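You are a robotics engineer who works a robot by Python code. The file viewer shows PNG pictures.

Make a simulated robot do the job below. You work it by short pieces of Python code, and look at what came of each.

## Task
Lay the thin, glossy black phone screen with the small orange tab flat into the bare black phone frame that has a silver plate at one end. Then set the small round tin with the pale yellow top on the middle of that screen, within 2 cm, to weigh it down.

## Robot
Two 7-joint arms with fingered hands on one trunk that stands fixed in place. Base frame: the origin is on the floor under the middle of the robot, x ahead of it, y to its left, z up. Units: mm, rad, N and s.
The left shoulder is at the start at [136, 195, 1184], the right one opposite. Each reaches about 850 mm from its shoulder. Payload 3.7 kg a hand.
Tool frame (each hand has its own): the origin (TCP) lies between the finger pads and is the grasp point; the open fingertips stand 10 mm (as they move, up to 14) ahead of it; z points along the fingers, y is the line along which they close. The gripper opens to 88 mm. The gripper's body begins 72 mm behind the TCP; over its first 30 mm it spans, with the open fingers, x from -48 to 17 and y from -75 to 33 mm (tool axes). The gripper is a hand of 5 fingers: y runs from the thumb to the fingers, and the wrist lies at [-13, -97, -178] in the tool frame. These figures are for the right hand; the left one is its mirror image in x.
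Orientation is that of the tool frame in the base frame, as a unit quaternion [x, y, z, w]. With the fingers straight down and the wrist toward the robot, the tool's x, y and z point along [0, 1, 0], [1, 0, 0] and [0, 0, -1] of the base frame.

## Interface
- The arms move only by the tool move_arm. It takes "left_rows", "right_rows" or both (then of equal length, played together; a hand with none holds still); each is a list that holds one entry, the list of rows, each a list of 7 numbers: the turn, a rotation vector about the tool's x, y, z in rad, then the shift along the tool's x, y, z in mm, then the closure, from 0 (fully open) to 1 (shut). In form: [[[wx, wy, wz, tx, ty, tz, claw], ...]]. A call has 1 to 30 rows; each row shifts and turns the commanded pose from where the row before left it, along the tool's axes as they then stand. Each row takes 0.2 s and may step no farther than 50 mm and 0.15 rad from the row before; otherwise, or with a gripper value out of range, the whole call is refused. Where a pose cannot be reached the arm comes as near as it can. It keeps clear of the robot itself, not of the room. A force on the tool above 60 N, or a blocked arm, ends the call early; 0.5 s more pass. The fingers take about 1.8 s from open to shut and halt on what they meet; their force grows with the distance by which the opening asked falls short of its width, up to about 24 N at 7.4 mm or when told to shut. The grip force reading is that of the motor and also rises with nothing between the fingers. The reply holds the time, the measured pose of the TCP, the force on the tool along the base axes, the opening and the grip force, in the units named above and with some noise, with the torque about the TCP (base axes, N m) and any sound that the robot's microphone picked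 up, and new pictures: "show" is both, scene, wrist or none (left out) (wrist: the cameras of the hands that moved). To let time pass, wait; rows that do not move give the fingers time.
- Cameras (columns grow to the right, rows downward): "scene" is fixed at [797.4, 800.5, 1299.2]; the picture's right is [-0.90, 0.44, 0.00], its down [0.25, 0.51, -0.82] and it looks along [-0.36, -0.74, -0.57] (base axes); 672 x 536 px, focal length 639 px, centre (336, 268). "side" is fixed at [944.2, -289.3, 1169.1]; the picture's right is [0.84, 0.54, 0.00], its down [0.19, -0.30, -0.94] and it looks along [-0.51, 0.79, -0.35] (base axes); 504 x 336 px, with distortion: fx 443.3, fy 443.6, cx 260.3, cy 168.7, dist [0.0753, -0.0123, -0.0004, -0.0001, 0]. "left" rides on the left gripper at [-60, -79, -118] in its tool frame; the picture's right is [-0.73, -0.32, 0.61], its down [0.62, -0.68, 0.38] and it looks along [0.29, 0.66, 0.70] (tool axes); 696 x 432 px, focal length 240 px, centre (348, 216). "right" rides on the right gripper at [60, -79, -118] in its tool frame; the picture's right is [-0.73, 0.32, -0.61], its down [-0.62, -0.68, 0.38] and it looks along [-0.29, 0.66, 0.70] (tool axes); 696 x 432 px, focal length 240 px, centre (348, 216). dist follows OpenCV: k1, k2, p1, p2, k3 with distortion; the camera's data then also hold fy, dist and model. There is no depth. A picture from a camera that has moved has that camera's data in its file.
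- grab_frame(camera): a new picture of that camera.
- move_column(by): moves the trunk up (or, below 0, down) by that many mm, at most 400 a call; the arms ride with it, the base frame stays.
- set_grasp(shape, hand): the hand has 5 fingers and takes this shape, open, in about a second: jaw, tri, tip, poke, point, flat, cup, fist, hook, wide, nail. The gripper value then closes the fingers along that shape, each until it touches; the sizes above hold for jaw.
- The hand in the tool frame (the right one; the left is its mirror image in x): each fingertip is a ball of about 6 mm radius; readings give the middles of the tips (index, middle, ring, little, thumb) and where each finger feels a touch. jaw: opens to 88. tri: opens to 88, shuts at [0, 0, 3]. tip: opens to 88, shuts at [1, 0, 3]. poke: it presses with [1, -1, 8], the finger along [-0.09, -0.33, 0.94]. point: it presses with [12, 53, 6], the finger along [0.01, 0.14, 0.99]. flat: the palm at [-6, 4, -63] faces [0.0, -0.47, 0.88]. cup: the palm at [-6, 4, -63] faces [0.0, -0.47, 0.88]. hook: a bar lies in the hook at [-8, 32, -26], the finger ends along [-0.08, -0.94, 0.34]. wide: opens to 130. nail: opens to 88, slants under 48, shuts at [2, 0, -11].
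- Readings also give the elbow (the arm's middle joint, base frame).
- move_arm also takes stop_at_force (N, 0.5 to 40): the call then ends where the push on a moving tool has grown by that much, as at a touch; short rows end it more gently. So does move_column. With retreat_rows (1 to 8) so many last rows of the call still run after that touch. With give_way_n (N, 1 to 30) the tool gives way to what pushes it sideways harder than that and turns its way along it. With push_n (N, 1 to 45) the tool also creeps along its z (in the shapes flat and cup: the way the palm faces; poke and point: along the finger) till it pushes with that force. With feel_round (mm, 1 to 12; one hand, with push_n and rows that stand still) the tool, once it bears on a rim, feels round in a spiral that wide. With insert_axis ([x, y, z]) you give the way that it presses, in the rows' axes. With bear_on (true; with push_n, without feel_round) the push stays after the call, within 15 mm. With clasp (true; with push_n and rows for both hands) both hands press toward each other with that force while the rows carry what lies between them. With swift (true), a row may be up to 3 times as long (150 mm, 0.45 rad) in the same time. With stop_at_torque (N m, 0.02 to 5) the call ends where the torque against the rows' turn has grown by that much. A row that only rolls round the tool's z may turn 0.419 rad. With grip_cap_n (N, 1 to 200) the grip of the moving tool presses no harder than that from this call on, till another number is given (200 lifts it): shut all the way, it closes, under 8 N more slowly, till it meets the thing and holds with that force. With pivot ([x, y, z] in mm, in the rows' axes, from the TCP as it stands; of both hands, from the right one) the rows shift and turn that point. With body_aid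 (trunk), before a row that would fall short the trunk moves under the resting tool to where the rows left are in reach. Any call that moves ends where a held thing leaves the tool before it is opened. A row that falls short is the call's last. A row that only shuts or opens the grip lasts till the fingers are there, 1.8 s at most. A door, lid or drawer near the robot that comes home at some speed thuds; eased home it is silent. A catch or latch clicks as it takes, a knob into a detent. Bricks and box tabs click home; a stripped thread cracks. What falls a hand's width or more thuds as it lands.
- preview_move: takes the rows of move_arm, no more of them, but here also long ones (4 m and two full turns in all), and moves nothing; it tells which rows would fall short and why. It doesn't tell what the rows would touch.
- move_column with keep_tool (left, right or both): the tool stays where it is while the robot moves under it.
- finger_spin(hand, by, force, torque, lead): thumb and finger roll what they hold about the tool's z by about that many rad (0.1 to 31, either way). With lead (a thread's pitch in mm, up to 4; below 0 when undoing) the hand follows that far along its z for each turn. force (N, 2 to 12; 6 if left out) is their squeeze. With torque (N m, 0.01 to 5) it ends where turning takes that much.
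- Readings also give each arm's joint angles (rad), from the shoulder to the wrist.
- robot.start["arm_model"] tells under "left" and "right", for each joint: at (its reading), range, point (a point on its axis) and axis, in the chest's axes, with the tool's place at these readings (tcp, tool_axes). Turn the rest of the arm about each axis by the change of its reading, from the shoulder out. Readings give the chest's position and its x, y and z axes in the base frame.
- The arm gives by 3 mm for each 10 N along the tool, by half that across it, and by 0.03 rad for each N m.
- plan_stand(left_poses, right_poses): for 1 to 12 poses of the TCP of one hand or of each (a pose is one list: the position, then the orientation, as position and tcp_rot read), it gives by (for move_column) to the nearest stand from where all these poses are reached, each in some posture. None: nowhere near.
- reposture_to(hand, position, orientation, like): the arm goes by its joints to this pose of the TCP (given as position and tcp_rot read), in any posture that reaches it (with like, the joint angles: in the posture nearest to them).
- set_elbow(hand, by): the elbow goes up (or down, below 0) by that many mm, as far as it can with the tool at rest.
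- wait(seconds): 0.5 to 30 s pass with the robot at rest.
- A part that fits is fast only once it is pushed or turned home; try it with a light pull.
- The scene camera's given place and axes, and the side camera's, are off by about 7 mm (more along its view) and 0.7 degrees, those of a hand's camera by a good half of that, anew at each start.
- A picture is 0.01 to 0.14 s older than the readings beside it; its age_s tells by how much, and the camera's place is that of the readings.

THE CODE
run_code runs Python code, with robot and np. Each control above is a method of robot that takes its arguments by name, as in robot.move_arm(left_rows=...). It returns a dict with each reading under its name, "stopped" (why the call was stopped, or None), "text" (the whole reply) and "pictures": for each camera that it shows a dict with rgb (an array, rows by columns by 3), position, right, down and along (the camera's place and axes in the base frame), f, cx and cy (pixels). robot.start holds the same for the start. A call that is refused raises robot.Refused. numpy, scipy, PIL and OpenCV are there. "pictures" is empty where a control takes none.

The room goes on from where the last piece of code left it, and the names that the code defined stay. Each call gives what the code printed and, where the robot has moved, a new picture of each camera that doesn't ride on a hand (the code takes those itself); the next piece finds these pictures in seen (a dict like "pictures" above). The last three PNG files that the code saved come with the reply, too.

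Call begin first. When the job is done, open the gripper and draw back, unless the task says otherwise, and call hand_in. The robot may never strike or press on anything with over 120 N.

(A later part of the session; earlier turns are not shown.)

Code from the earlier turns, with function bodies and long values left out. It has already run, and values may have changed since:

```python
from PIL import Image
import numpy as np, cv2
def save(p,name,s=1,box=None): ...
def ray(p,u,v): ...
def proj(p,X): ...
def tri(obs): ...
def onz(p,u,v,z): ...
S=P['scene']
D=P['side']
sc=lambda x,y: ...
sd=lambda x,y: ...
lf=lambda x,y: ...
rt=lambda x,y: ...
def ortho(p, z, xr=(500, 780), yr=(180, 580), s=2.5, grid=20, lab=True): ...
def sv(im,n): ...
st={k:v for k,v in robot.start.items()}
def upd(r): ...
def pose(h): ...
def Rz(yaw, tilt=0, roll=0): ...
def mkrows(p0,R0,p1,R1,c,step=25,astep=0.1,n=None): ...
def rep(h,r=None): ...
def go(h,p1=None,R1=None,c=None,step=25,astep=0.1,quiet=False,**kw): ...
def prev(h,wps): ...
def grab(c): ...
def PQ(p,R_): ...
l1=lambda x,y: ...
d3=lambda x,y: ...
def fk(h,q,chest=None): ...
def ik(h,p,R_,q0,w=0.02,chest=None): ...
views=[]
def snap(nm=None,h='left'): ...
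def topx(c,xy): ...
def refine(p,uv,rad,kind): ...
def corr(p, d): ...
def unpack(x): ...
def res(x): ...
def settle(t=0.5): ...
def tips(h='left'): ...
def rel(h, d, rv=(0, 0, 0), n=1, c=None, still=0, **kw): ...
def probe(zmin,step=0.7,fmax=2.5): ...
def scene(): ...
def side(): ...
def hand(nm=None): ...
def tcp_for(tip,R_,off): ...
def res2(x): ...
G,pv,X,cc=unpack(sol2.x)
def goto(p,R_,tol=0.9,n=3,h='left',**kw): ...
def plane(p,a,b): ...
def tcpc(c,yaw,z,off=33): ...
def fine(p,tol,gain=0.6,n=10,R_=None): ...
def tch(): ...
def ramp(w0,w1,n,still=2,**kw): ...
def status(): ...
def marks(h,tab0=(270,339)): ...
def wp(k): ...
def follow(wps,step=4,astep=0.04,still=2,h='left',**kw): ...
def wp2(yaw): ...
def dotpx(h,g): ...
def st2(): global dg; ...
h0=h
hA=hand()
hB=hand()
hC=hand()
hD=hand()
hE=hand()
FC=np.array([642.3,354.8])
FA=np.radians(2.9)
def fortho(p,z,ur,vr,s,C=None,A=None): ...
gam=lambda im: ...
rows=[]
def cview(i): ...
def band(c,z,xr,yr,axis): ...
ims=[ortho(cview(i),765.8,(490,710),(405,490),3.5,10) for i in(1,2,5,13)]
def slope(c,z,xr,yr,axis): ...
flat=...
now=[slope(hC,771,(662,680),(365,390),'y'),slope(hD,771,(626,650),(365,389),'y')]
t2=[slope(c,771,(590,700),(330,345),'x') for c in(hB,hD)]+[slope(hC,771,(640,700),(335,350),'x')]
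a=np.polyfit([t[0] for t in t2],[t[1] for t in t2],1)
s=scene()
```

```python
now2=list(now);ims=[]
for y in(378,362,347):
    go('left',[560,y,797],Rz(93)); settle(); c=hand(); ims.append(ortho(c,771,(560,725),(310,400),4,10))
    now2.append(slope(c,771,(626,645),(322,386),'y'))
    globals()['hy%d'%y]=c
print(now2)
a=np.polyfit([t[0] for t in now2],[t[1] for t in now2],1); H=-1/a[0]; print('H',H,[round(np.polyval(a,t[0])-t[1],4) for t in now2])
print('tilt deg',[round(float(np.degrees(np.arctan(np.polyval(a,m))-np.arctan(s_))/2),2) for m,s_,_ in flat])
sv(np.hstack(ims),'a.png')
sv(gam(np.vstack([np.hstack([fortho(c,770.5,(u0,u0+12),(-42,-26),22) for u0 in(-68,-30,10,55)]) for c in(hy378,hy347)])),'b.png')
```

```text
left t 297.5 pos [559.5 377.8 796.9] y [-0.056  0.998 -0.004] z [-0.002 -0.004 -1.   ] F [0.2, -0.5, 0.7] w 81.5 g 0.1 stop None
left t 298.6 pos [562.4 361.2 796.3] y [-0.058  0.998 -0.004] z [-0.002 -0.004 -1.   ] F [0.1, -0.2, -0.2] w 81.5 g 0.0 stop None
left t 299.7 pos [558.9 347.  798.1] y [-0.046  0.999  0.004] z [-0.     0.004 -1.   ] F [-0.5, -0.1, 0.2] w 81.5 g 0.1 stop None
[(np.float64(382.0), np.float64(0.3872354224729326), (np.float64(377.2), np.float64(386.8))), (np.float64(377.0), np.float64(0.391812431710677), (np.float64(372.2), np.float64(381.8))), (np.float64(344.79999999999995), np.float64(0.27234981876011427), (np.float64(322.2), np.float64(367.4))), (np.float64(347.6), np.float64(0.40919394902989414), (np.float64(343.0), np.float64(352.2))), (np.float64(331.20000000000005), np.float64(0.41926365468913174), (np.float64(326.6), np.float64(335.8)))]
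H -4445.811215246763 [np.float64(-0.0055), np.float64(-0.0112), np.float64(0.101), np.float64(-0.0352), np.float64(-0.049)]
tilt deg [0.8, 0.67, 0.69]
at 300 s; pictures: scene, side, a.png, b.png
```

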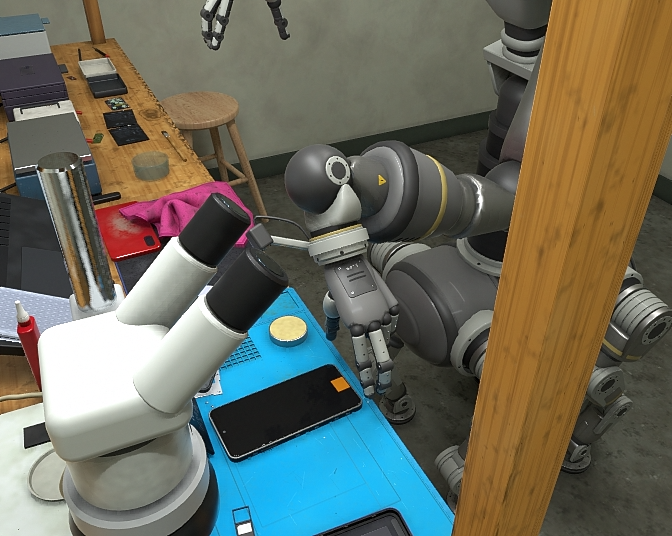

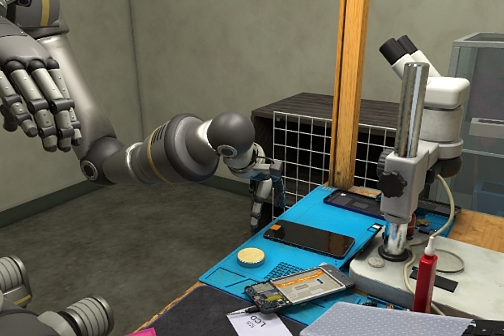

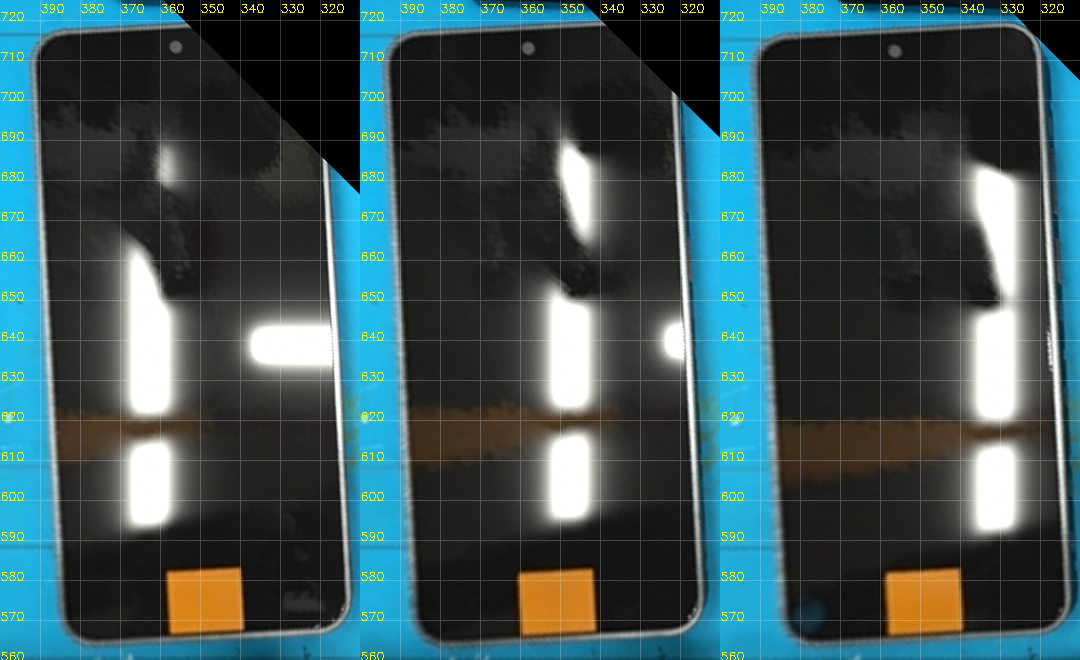

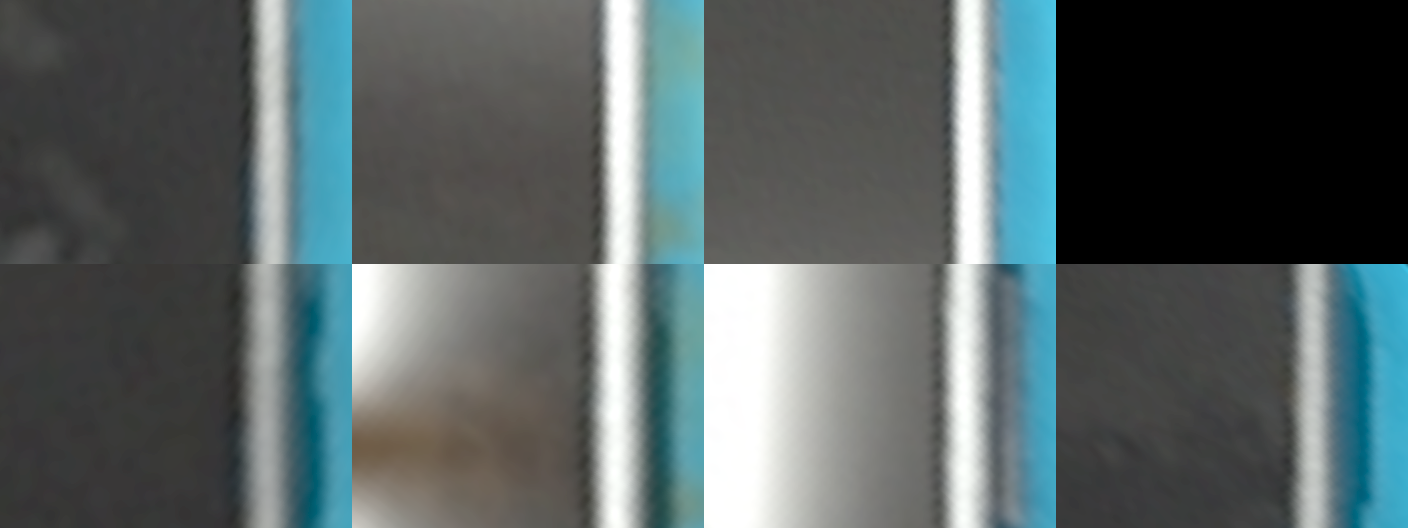

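```python
def gapx(c,z,yc,xr):
    s_=5; im=ortho(c,z,xr,(yc-2,yc+2),s_,0).min(2).astype(float); pr=im.mean(1); co=xr[1]-np.arange(len(pr))/s_
    m=pr<170; x=co[m].mean(); return round(x,1),round((x-c['position'][0])/(c['position'][2]-z),4),round(m.sum()/s_,1)
print('flat',gapx(cview(1),765.8,416,(598,628)),gapx(cview(5),765.8,422,(603,625)))
N=[gapx(hC,771,382,(642,664)),gapx(hD,771,377,(608,630)),gapx(hB,771,383,(583,605)),gapx(hy378,771,363,(608,630))]
print('now',N)
a=np.polyfit([t[0] for t in N],[t[1] for t in N],1);print(-1/a[0])
for t in(gapx(cview(1),765.8,416,(598,628)),gapx(cview(5),765.8,422,(603,625))): print('pitch',np.degrees(np.polyval(a,t[0])-t[1])/2)
sv(gam(np.vstack([np.hstack([fortho(c,770.5,(-82,-68),(-40,40),8.5),fortho(c,770.5,(68,82),(-40,40),8.5)]) for c in(cc['V2'],cc['V4'],h0,hB,hC,hD,hy347,s)])),'a.png')
```

```text
flat (np.float64(612.9), np.float64(-0.0377), np.float64(10.4)) (np.float64(610.3), np.float64(-0.0321), np.float64(8.8))
now [(np.float64(652.0), np.float64(-0.0953), np.float64(7.0)), (np.float64(618.6), np.float64(-0.0413), np.float64(6.2)), (np.float64(592.3), np.float64(0.0012), np.float64(6.8)), (np.float64(618.1), np.float64(-0.0408), np.float64(6.4))]
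618.7845494153493
pitch 0.1583691050961326
pitch 0.11831321268133228
at 300 s; pictures: a.png
```

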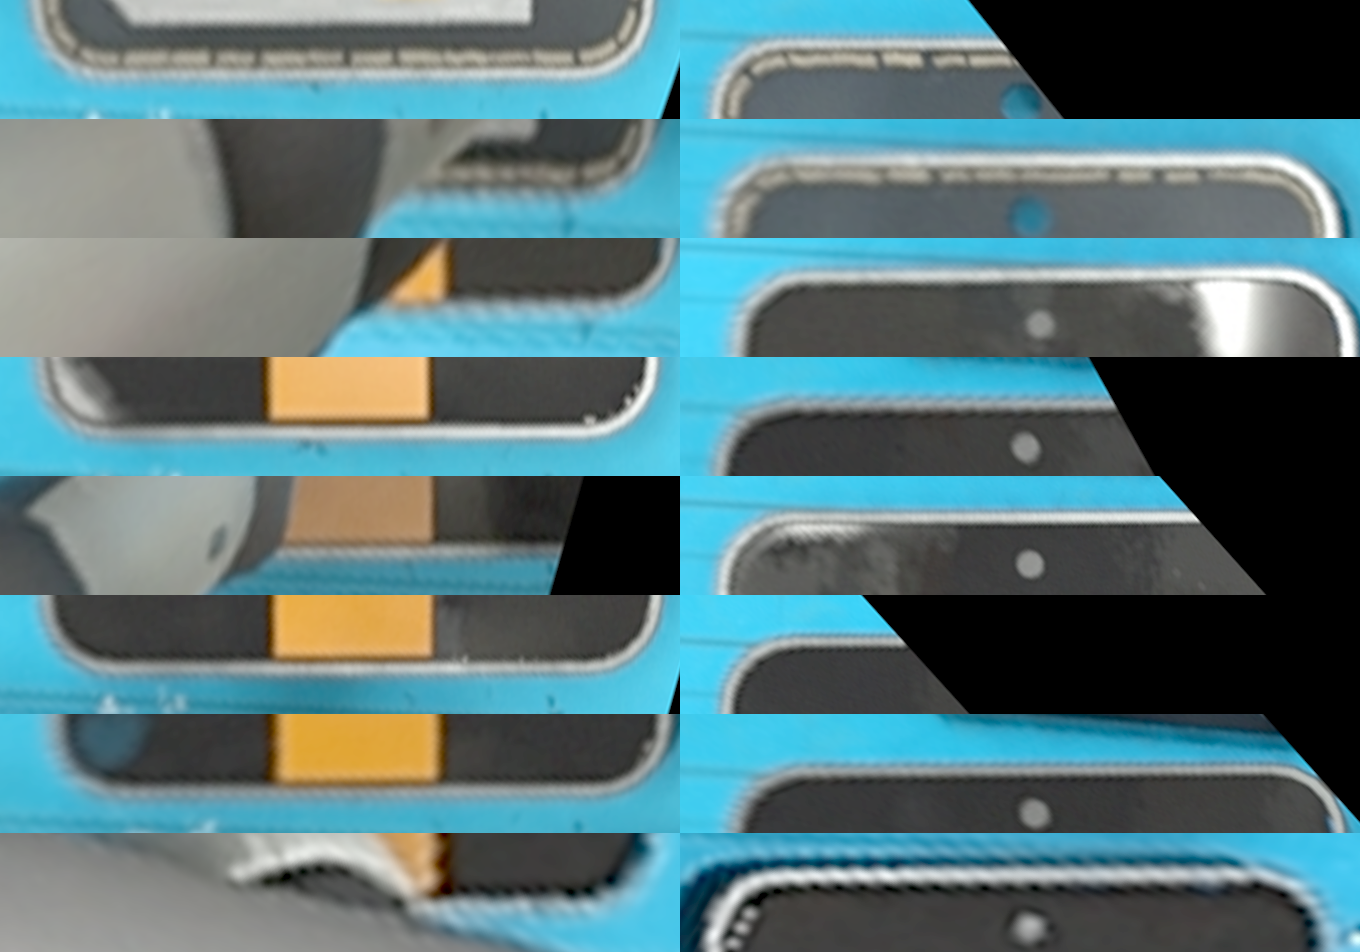

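```python
go('left',[560,340,830],Rz(80))
go('left',[555,300,830],Rz(20)); settle(); hT=hand()
go('left',[591,242,815],Rz(0)); settle(); hU=hand()
T=[]
for w in(52,46,50,62):
    rel('left',[0,0,0],c=1-w/88,still=3); print(st['left_width'],st['left_fingertips'])
s=scene()
sv(np.hstack([ortho(c,773.5,(550,670),(200,280),5.5,10) for c in(hT,hU,cc['S'])]),'a.png'); save(hU,'b.png',2)
```

```text
left t 301.2 pos [559.8 339.2 829.4] y [ 0.177  0.984 -0.002] z [ 0.002 -0.002 -1.   ] F [0.0, -0.3, 0.2] w 81.5 g 0.0 stop None
left t 303.8 pos [555.2 300.  831. ] y [ 0.938  0.345 -0.008] z [-0.009  0.001 -1.   ] F [0.3, -0.3, 0.8] w 81.5 g 0.2 stop None
left t 305.5 pos [590.1 241.  813.4] y [ 1.    -0.003  0.006] z [ 0.006  0.006 -1.   ] F [0.4, 0.9, -0.1] w 81.5 g 0.1 stop None
52.2 [[-6.7, 32.3, 4.0], [8.0, 32.0, 2.8], [21.3, -6.2, -46.9], [30.1, -7.6, -51.9], [0.4, -32.4, 2.7]]
45.6 [[-6.7, 29.2, 4.1], [6.0, 29.1, 2.5], [20.8, -5.9, -46.6], [30.1, -7.6, -51.9], [0.6, -30.3, 3.3]]
49.2 [[-7.3, 30.7, 4.1], [7.8, 31.2, 2.7], [20.8, -5.9, -46.6], [30.1, -7.6, -51.9], [0.7, -30.1, 3.3]]
62.0 [[-6.3, 36.3, 3.7], [7.4, 35.9, 3.5], [20.8, -5.9, -46.6], [30.1, -7.6, -51.9], [-0.5, -37.8, 2.9]]
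at 311 s; pictures: scene, side, a.png, b.png
```

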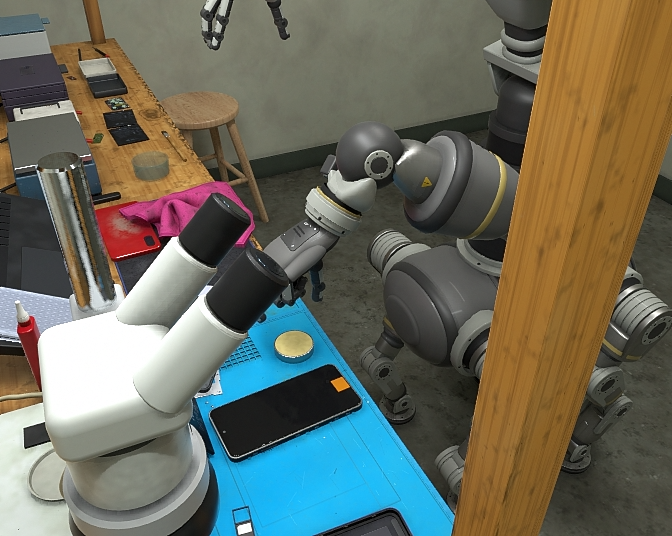

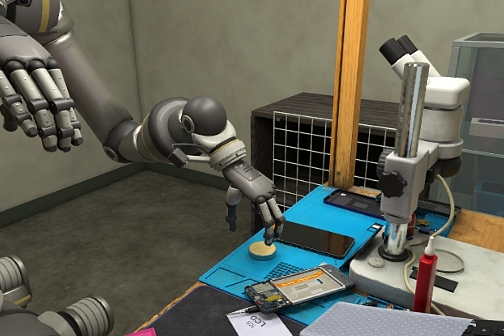

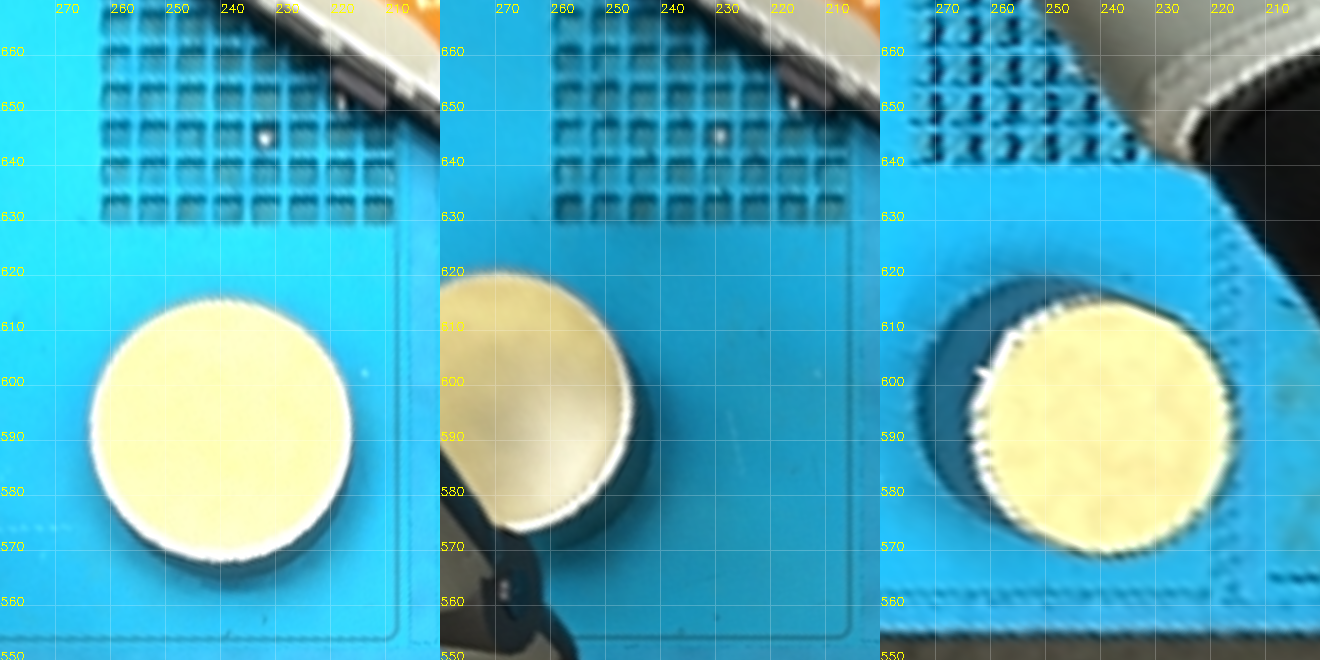

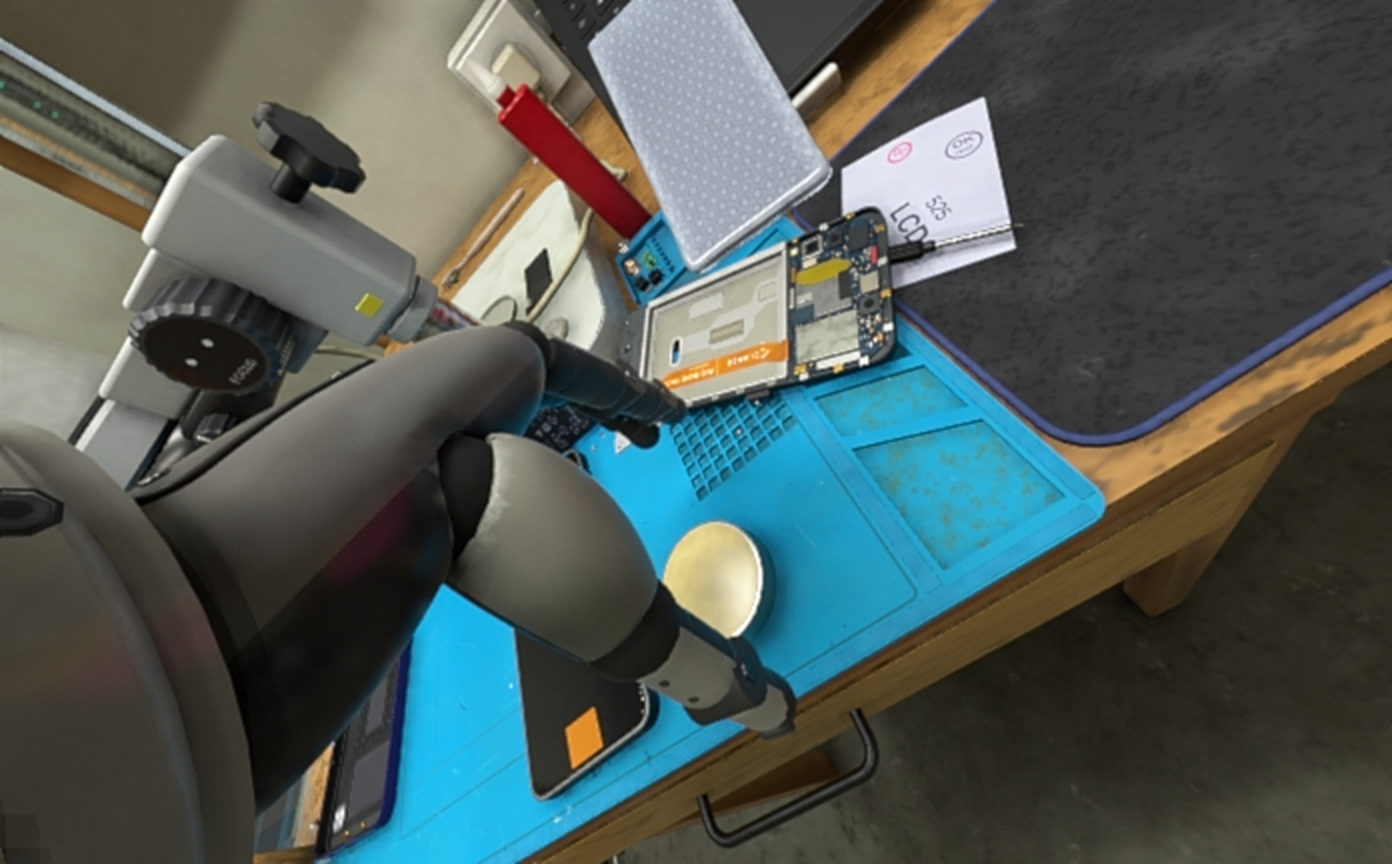

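```python
print(st['text'])
def tinpos(c,z=773.5,xr=(540,720),yr=(190,420)):
    s_=4; im=ortho(c,z,xr,yr,s_,0).astype(float)
    m=((im[...,0]>110)&(im[...,0]>im[...,2]-10)&(im[...,1]>0.75*im[...,0])).astype(np.uint8)
    m=cv2.morphologyEx(m,cv2.MORPH_OPEN,np.ones((15,15),np.uint8))
    n,lab,stt,cen=cv2.connectedComponentsWithStats(m)
    out=[]
    for k in range(1,n):
        if stt[k,4]>8000: out.append((round(xr[1]-cen[k][1]/s_,1),round(yr[1]-cen[k][0]/s_,1),round(2*np.sqrt(stt[k,4]/np.pi)/s_,1)))
    return out
print(tinpos(s)); settle(3); s2=scene(); d2=side(); print(tinpos(s2))
go('left',[560,300,835],Rz(15)); settle(); h=hand(); s3=scene(); d3_=side(); print(tinpos(h),tinpos(s3))
df=lambda a,b:np.clip(np.abs(cv2.GaussianBlur(a['rgb'].astype(np.float32),(3,3),0)-cv2.GaussianBlur(b['rgb'].astype(np.float32),(3,3),0))*3,0,255).astype(np.uint8)
A=df(S,s3);B=df(D,d3_); out=np.zeros((536,672+504,3),np.uint8);out[:,:672]=A;out[:336,672:]=B; sv(out,'a.png'); save(h,'b.png',2)
```

```text
time: 311.4
left_position: [590.2, 241.1, 813.4]
left_tcp_rot: [0.708, 0.707, 0.004, 0.002]
left_ft_force: [0.8, 0.4, -0.8]
left_mean force: [-0.12, 0.14, -0.17]
left_wrist_torque: [0.02, 0.0, 0.02]
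left_width: 62.0
left_grasp_force: 0.0
left_shape: tri
left_fingertips: [[-6.3, 36.3, 3.7], [7.4, 35.9, 3.5], [20.8, -5.9, -46.6], [30.1, -7.6, -51.9], [-0.5, -37.8, 2.9]]
left_joint angles: [0.449, 0.417, -0.14, 1.951, 0.293, -1.382, 0.274]
left_elbow: [210.8, 326.4, 884.1]
right_position: [519.4, -40.2, 1042.8]
right_tcp_rot: [0.706, 0.708, 0.001, 0.002]
right_ft_force: [0.2, 0.6, -0.8]
right_mean force: [-0.18, -0.05, 0.09]
right_wrist_torque: [-0.01, 0.01, -0.03]
right_width: 82.8
right_grasp_force: 0.1
right_shape: jaw
right_fingertips: [[5.2, 49.7, 1.8], [-8.6, 50.1, 3.3], [-23.0, 50.3, -0.3], [-36.0, 46.6, -16.0], [0.4, -50.2, 0.6]]
right_joint angles: [1.77, 0.592, -1.342, 2.285, -2.178, 1.787, -1.593]
right_elbow: [428.8, -354.3, 1159.1]
left joints allow a turn about the tool's z of: [3.665, -2.443]
trunk travel left (down, up): [-204.0, 212.0]
chest position: [117.1, -0.9, 1188.3]
chest axes: [[0.9572, 0.0, -0.2894], [0.0, 1.0, 0.0], [0.2894, 0.0, 0.9572]]
[(np.float64(691.8), np.float64(224.9), np.float64(72.8)), (np.float64(597.0), np.float64(268.5), np.float64(45.9))]
[(np.float64(691.8), np.float64(224.9), np.float64(72.7)), (np.float64(597.0), np.float64(268.5), np.float64(45.9))]
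left t 315.4 pos [559.2 299.  836. ] y [ 0.965  0.263 -0.003] z [-0.003 -0.    -1.   ] F [0.3, -0.4, -0.6] w 62.0 g 0.0 stop None
[(np.float64(695.7), np.float64(223.8), np.float64(62.4)), (np.float64(597.4), np.float64(268.6), np.float64(46.9))] [(np.float64(691.8), np.float64(224.9), np.float64(72.8)), (np.float64(597.0), np.float64(268.4), np.float64(46.2))]
at 316 s; pictures: scene, side, a.png, b.png
```

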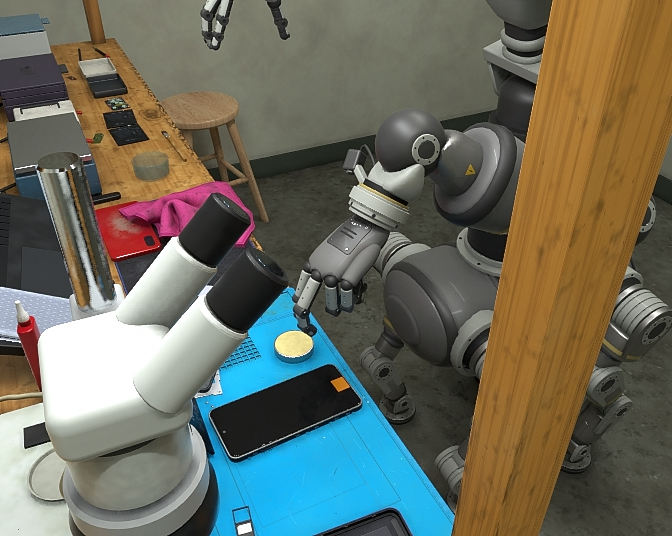

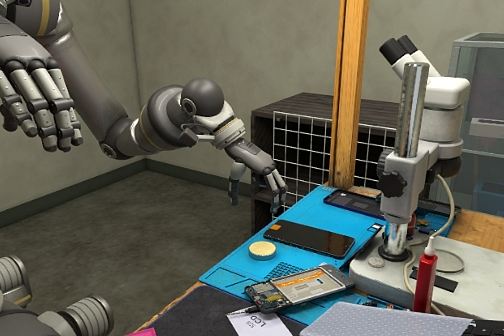

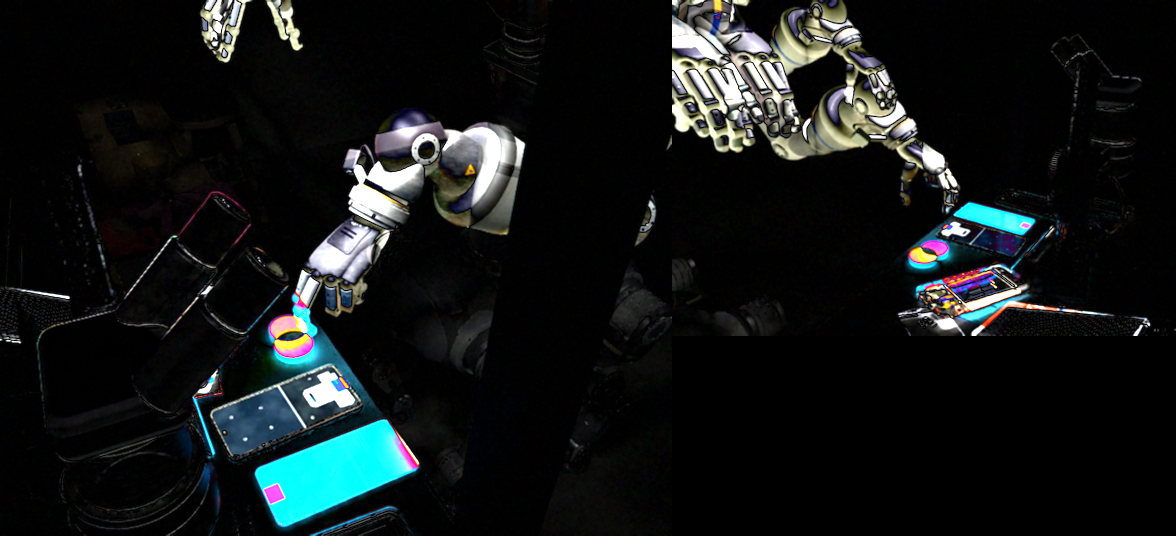

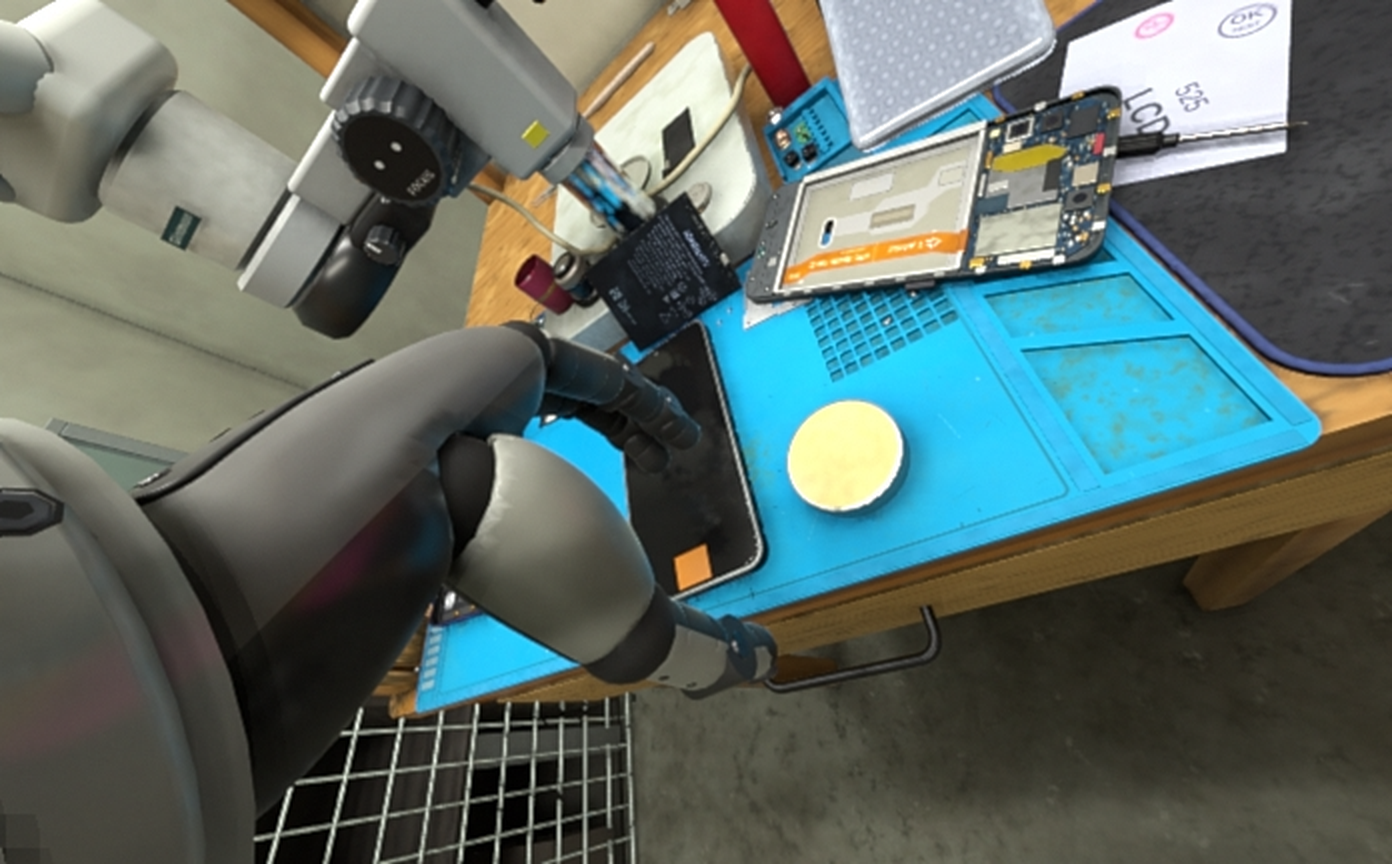

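```python
sv(np.hstack([ortho(c,772,(600,820),(60,400),2,20) for c in(cc['L1'],h)]),'a.png')
a=np.array(Image.fromarray(D['rgb']).crop((190,220,490,336)).resize((1200,464),Image.LANCZOS));b=np.array(Image.fromarray(d3_['rgb']).crop((190,220,490,336)).resize((1200,464),Image.LANCZOS))
sv(np.vstack([a,b]),'b.png')
```

```text
at 316 s; pictures: a.png, b.png
```

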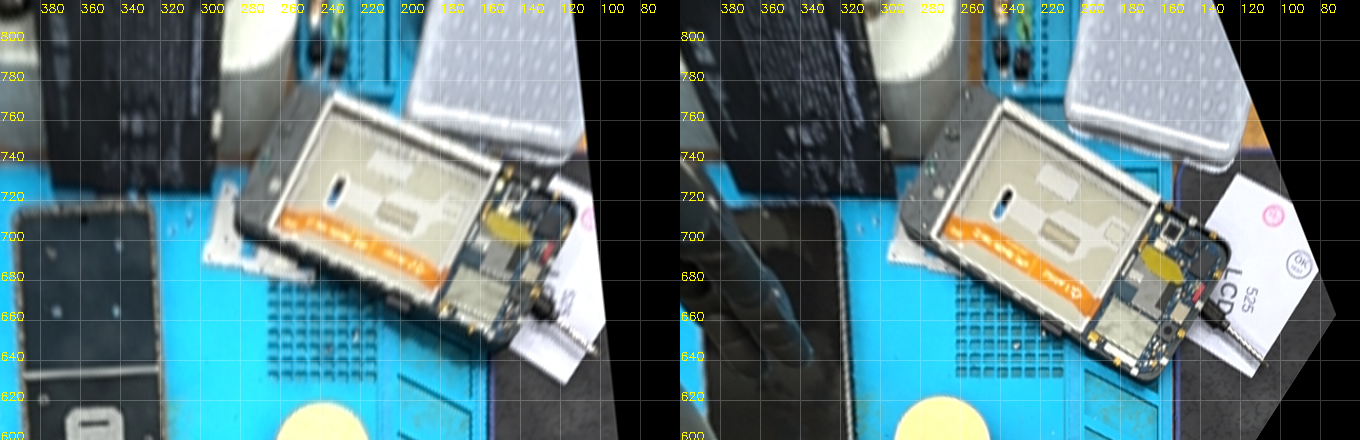

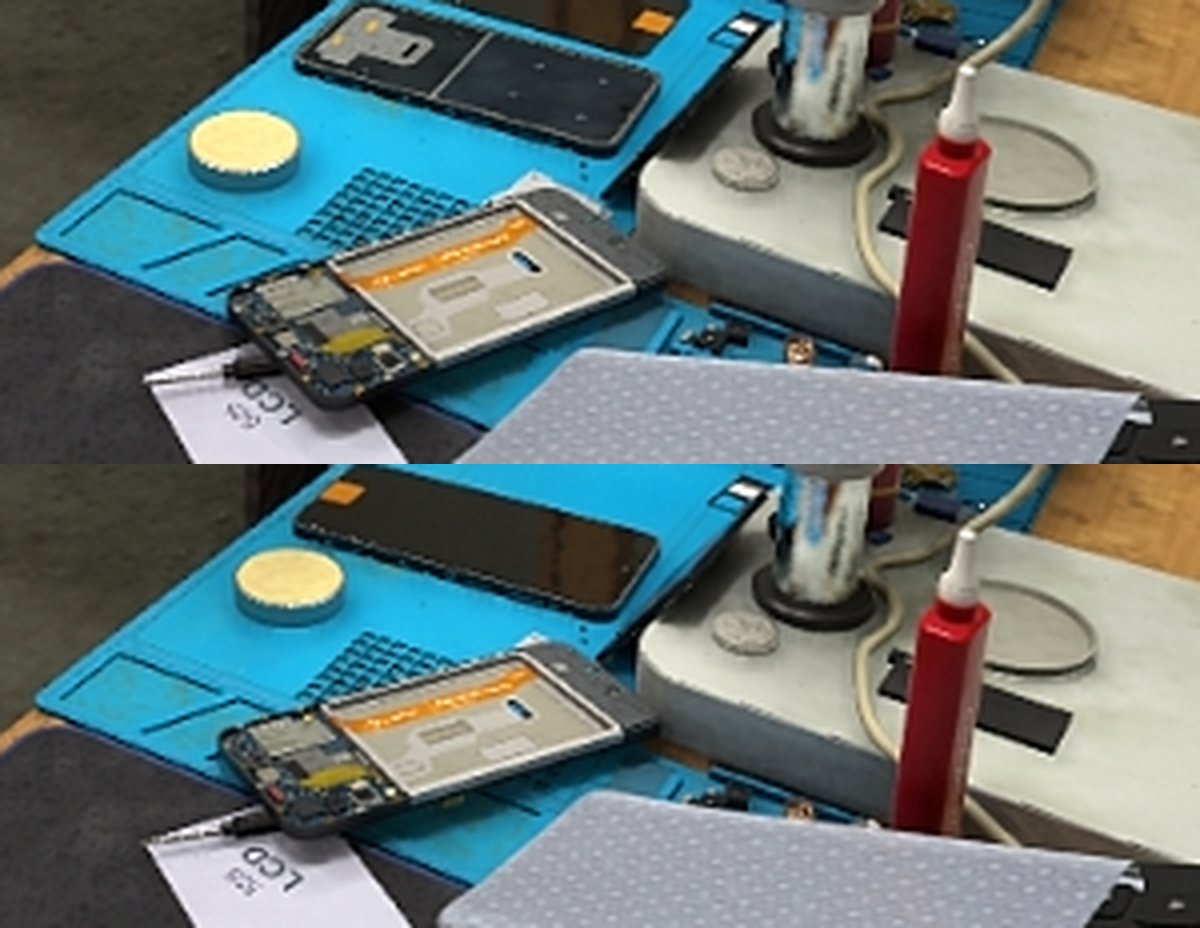

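```python
rel('left',[0,0,0],c=1-68/88,still=1)
goto([597.2,268.5,800],Rz(0),n=2)
h=hand(); s=scene(); tp=tinpos(s,xr=(550,650),yr=(220,315)); print(tp)
sv(np.hstack([ortho(c,773.5,(550,660),(215,325),5,10) for c in(h,s)]),'a.png')
```

```text
left t 318.8 pos [598.1 268.8 799.5] y [1.    0.008 0.003] z [ 0.003  0.    -1.   ] F [-0.6, -0.2, -0.3] w 68.8 g 0.0 stop None
[(np.float64(597.2), np.float64(268.7), np.float64(45.0))]
at 319 s; pictures: scene, side, a.png
```

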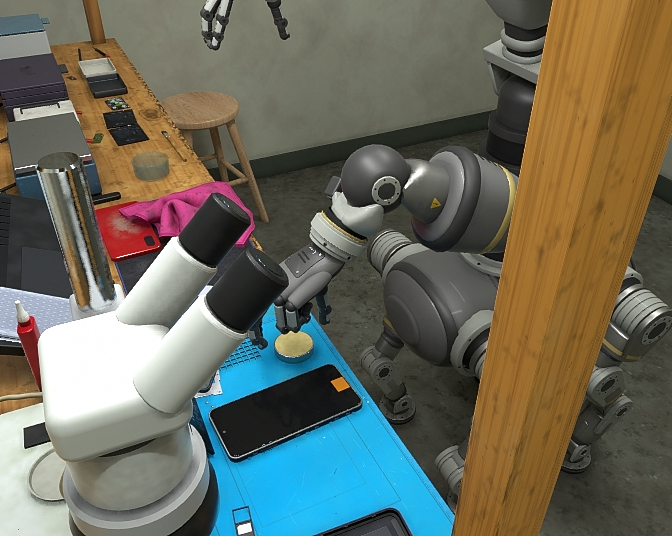

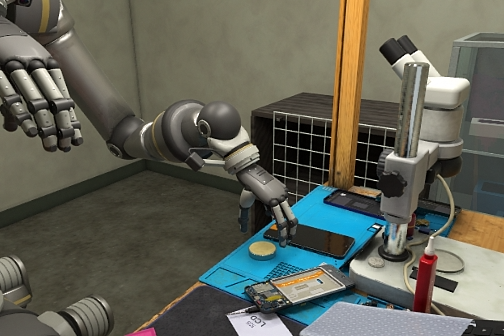

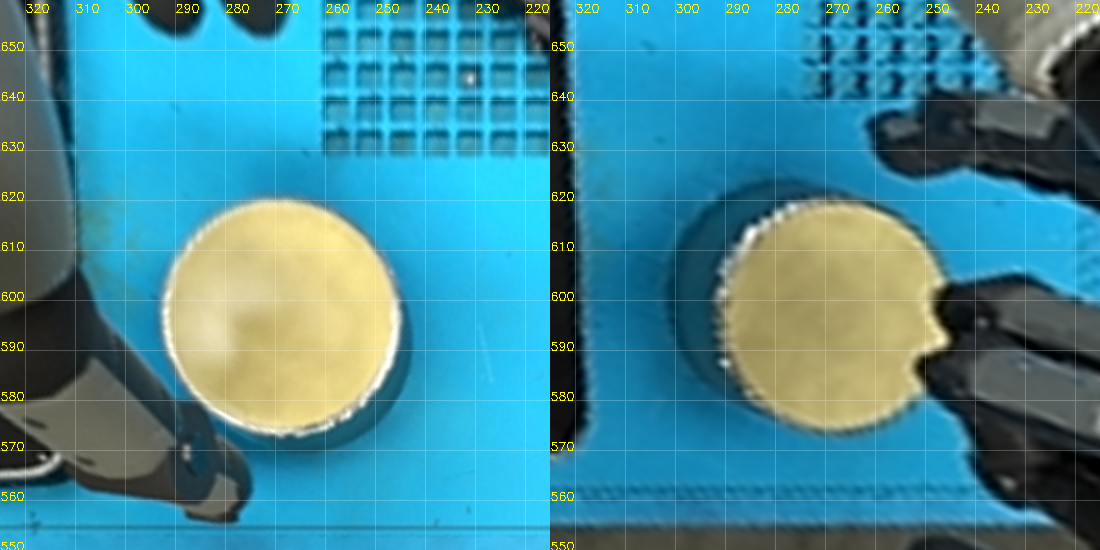

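```python
r=go('left',[597.5,268.5,777],Rz(0),step=4,stop_at_force=2.5)
print(fine([597.5,268.5,773.7],[1.5,1.2,0.5],n=10)); rep('left'); print(st['left_mean force'],tch())
tp=tinpos(hand(),xr=(550,650),yr=(220,315)); print(tp)
if 772.8<pose('left')[0][2]<774.5 and not r['stopped']:
    rel('left',[0,0,0],c=1-54/88,still=2,grip_cap_n=10)
    rel('left',[0,0,0],c=1-36/88,still=6,grip_cap_n=10); rep('left'); print(st['left_fingertips'],st['left_mean force'],tch())
    if 40<st['left_width']<52:
        rel('left',[0,0,4],n=3,still=6); rep('left'); print(st['left_mean force'],tch())
h=hand(); save(h,'a.png',4,(230,140,500,410)); save(side(),'b.png',8,(215,190,335,290))
```

```text
left t 320.4 pos [597.6 268.8 778.1] y [ 1.    -0.003 -0.   ] z [ 0.     0.003 -1.   ] F [0.4, -0.4, -0.1] w 68.8 g 0.0 stop None
True
left t 322.4 pos [597.5 268.3 774. ] y [ 1.    -0.003 -0.   ] z [ 0.     0.003 -1.   ] F [0.3, 0.3, 0.2] w 68.8 g 0.1 stop None
[0.1, -0.24, -0.01] None
[(np.float64(597.6), np.float64(265.4), np.float64(41.9))]
left t 326.0 pos [597.5 268.3 773.9] y [ 1.    -0.003 -0.   ] z [ 0.     0.003 -1.   ] F [-0.3, 0.3, 0.4] w 40.8 g 10.0 stop None
[[-7.2, 26.1, 3.6], [6.7, 25.6, 3.1], [21.3, -4.4, -54.1], [30.8, -5.2, -59.2], [0.3, -28.3, 1.3]] [0.09, 0.05, 0.21] [[-5.7, 23.4, 3.2], [5.7, 22.5, 3.1], None, None, [0.5, -24.2, 2.0]]
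left t 327.9 pos [597.1 267.2 778.3] y [ 1.    -0.003 -0.   ] z [ 0.     0.003 -1.   ] F [-1.1, -0.5, -1.1] w 40.7 g 10.5 stop None
[-0.03, -0.06, -0.2] [[-6.3, 22.7, 2.8], [7.2, 22.9, 3.0], None, None, [1.2, -23.7, 2.1]]
at 328 s; pictures: scene, side, a.png, b.png
```

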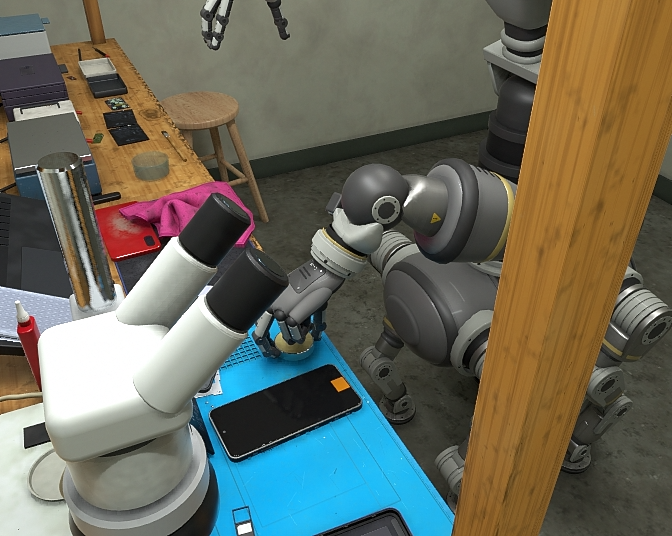

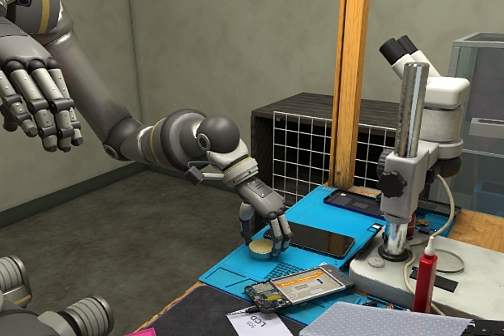

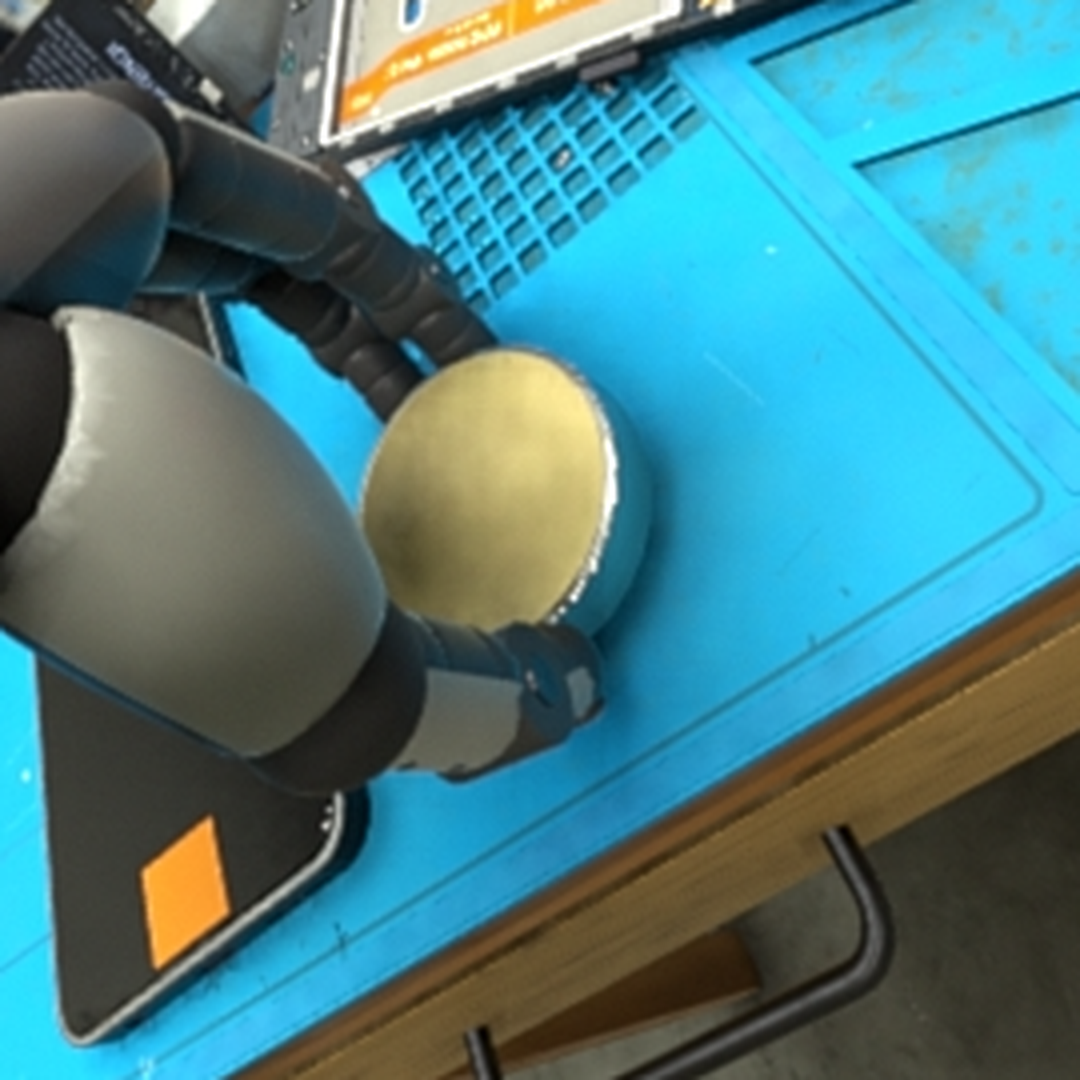

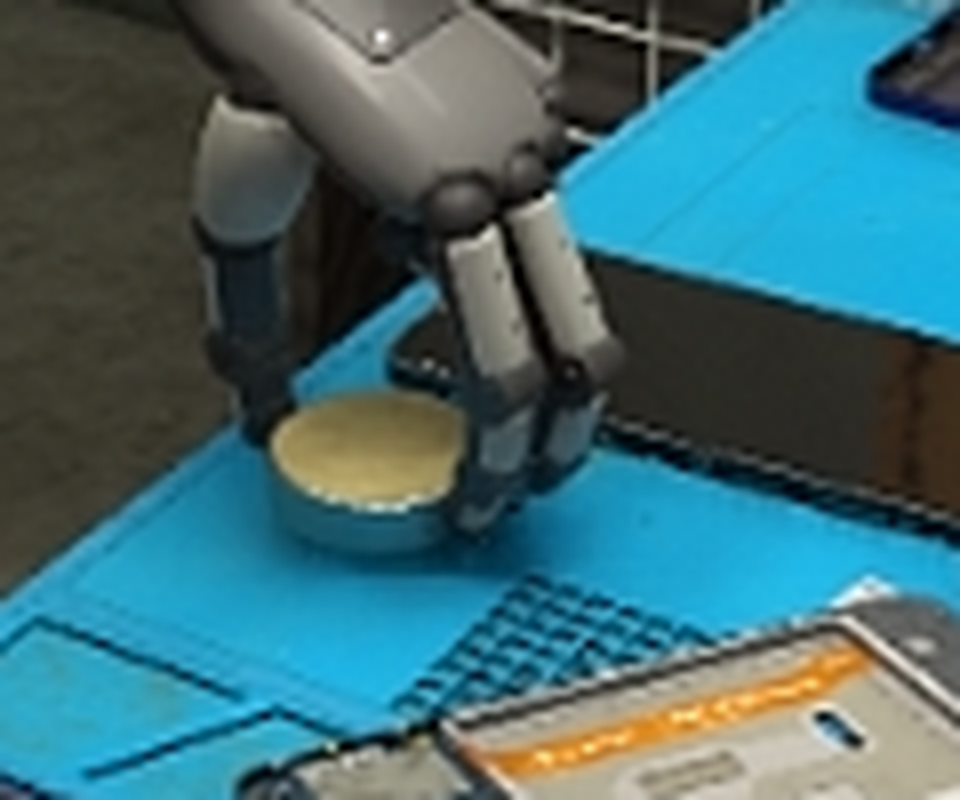

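```python
follow([([597.5,268.5,788],Rz(0))],step=3,still=1); rep('left')
if st['left_grasp_force']>6:
    follow([([642.5,354.3,788],Rz(0))],step=7,still=3); rep('left'); print(tch())
h=hand(); s=scene()
zt=773.5+pose('left')[0][2]-773.9
print(tinpos(h,zt,(590,700),(300,410)))
sv(np.hstack([ortho(c,zt,(555,730),(300,410),4.5,10) for c in(h,s)]),'a.png'); save(side(),'b.png',8,(250,180,370,280))
```

```text
left t 329.0 pos [596.8 268.5 788.4] y [ 1.    -0.003  0.003] z [ 0.003  0.003 -1.   ] F [0.6, 0.6, -1.1] w 40.7 g 10.0 stop None
left t 332.6 pos [642.8 353.1 786. ] y [ 1.    -0.003 -0.004] z [-0.004 -0.007 -1.   ] F [-0.4, 0.7, -0.6] w 40.7 g 9.9 stop None
[[-5.9, 23.9, 3.9], [6.8, 23.4, 3.2], None, None, [1.0, -23.8, 2.0]]
[(np.float64(644.3), np.float64(351.4), np.float64(42.4))]
at 333 s; pictures: scene, side, a.png, b.png
```

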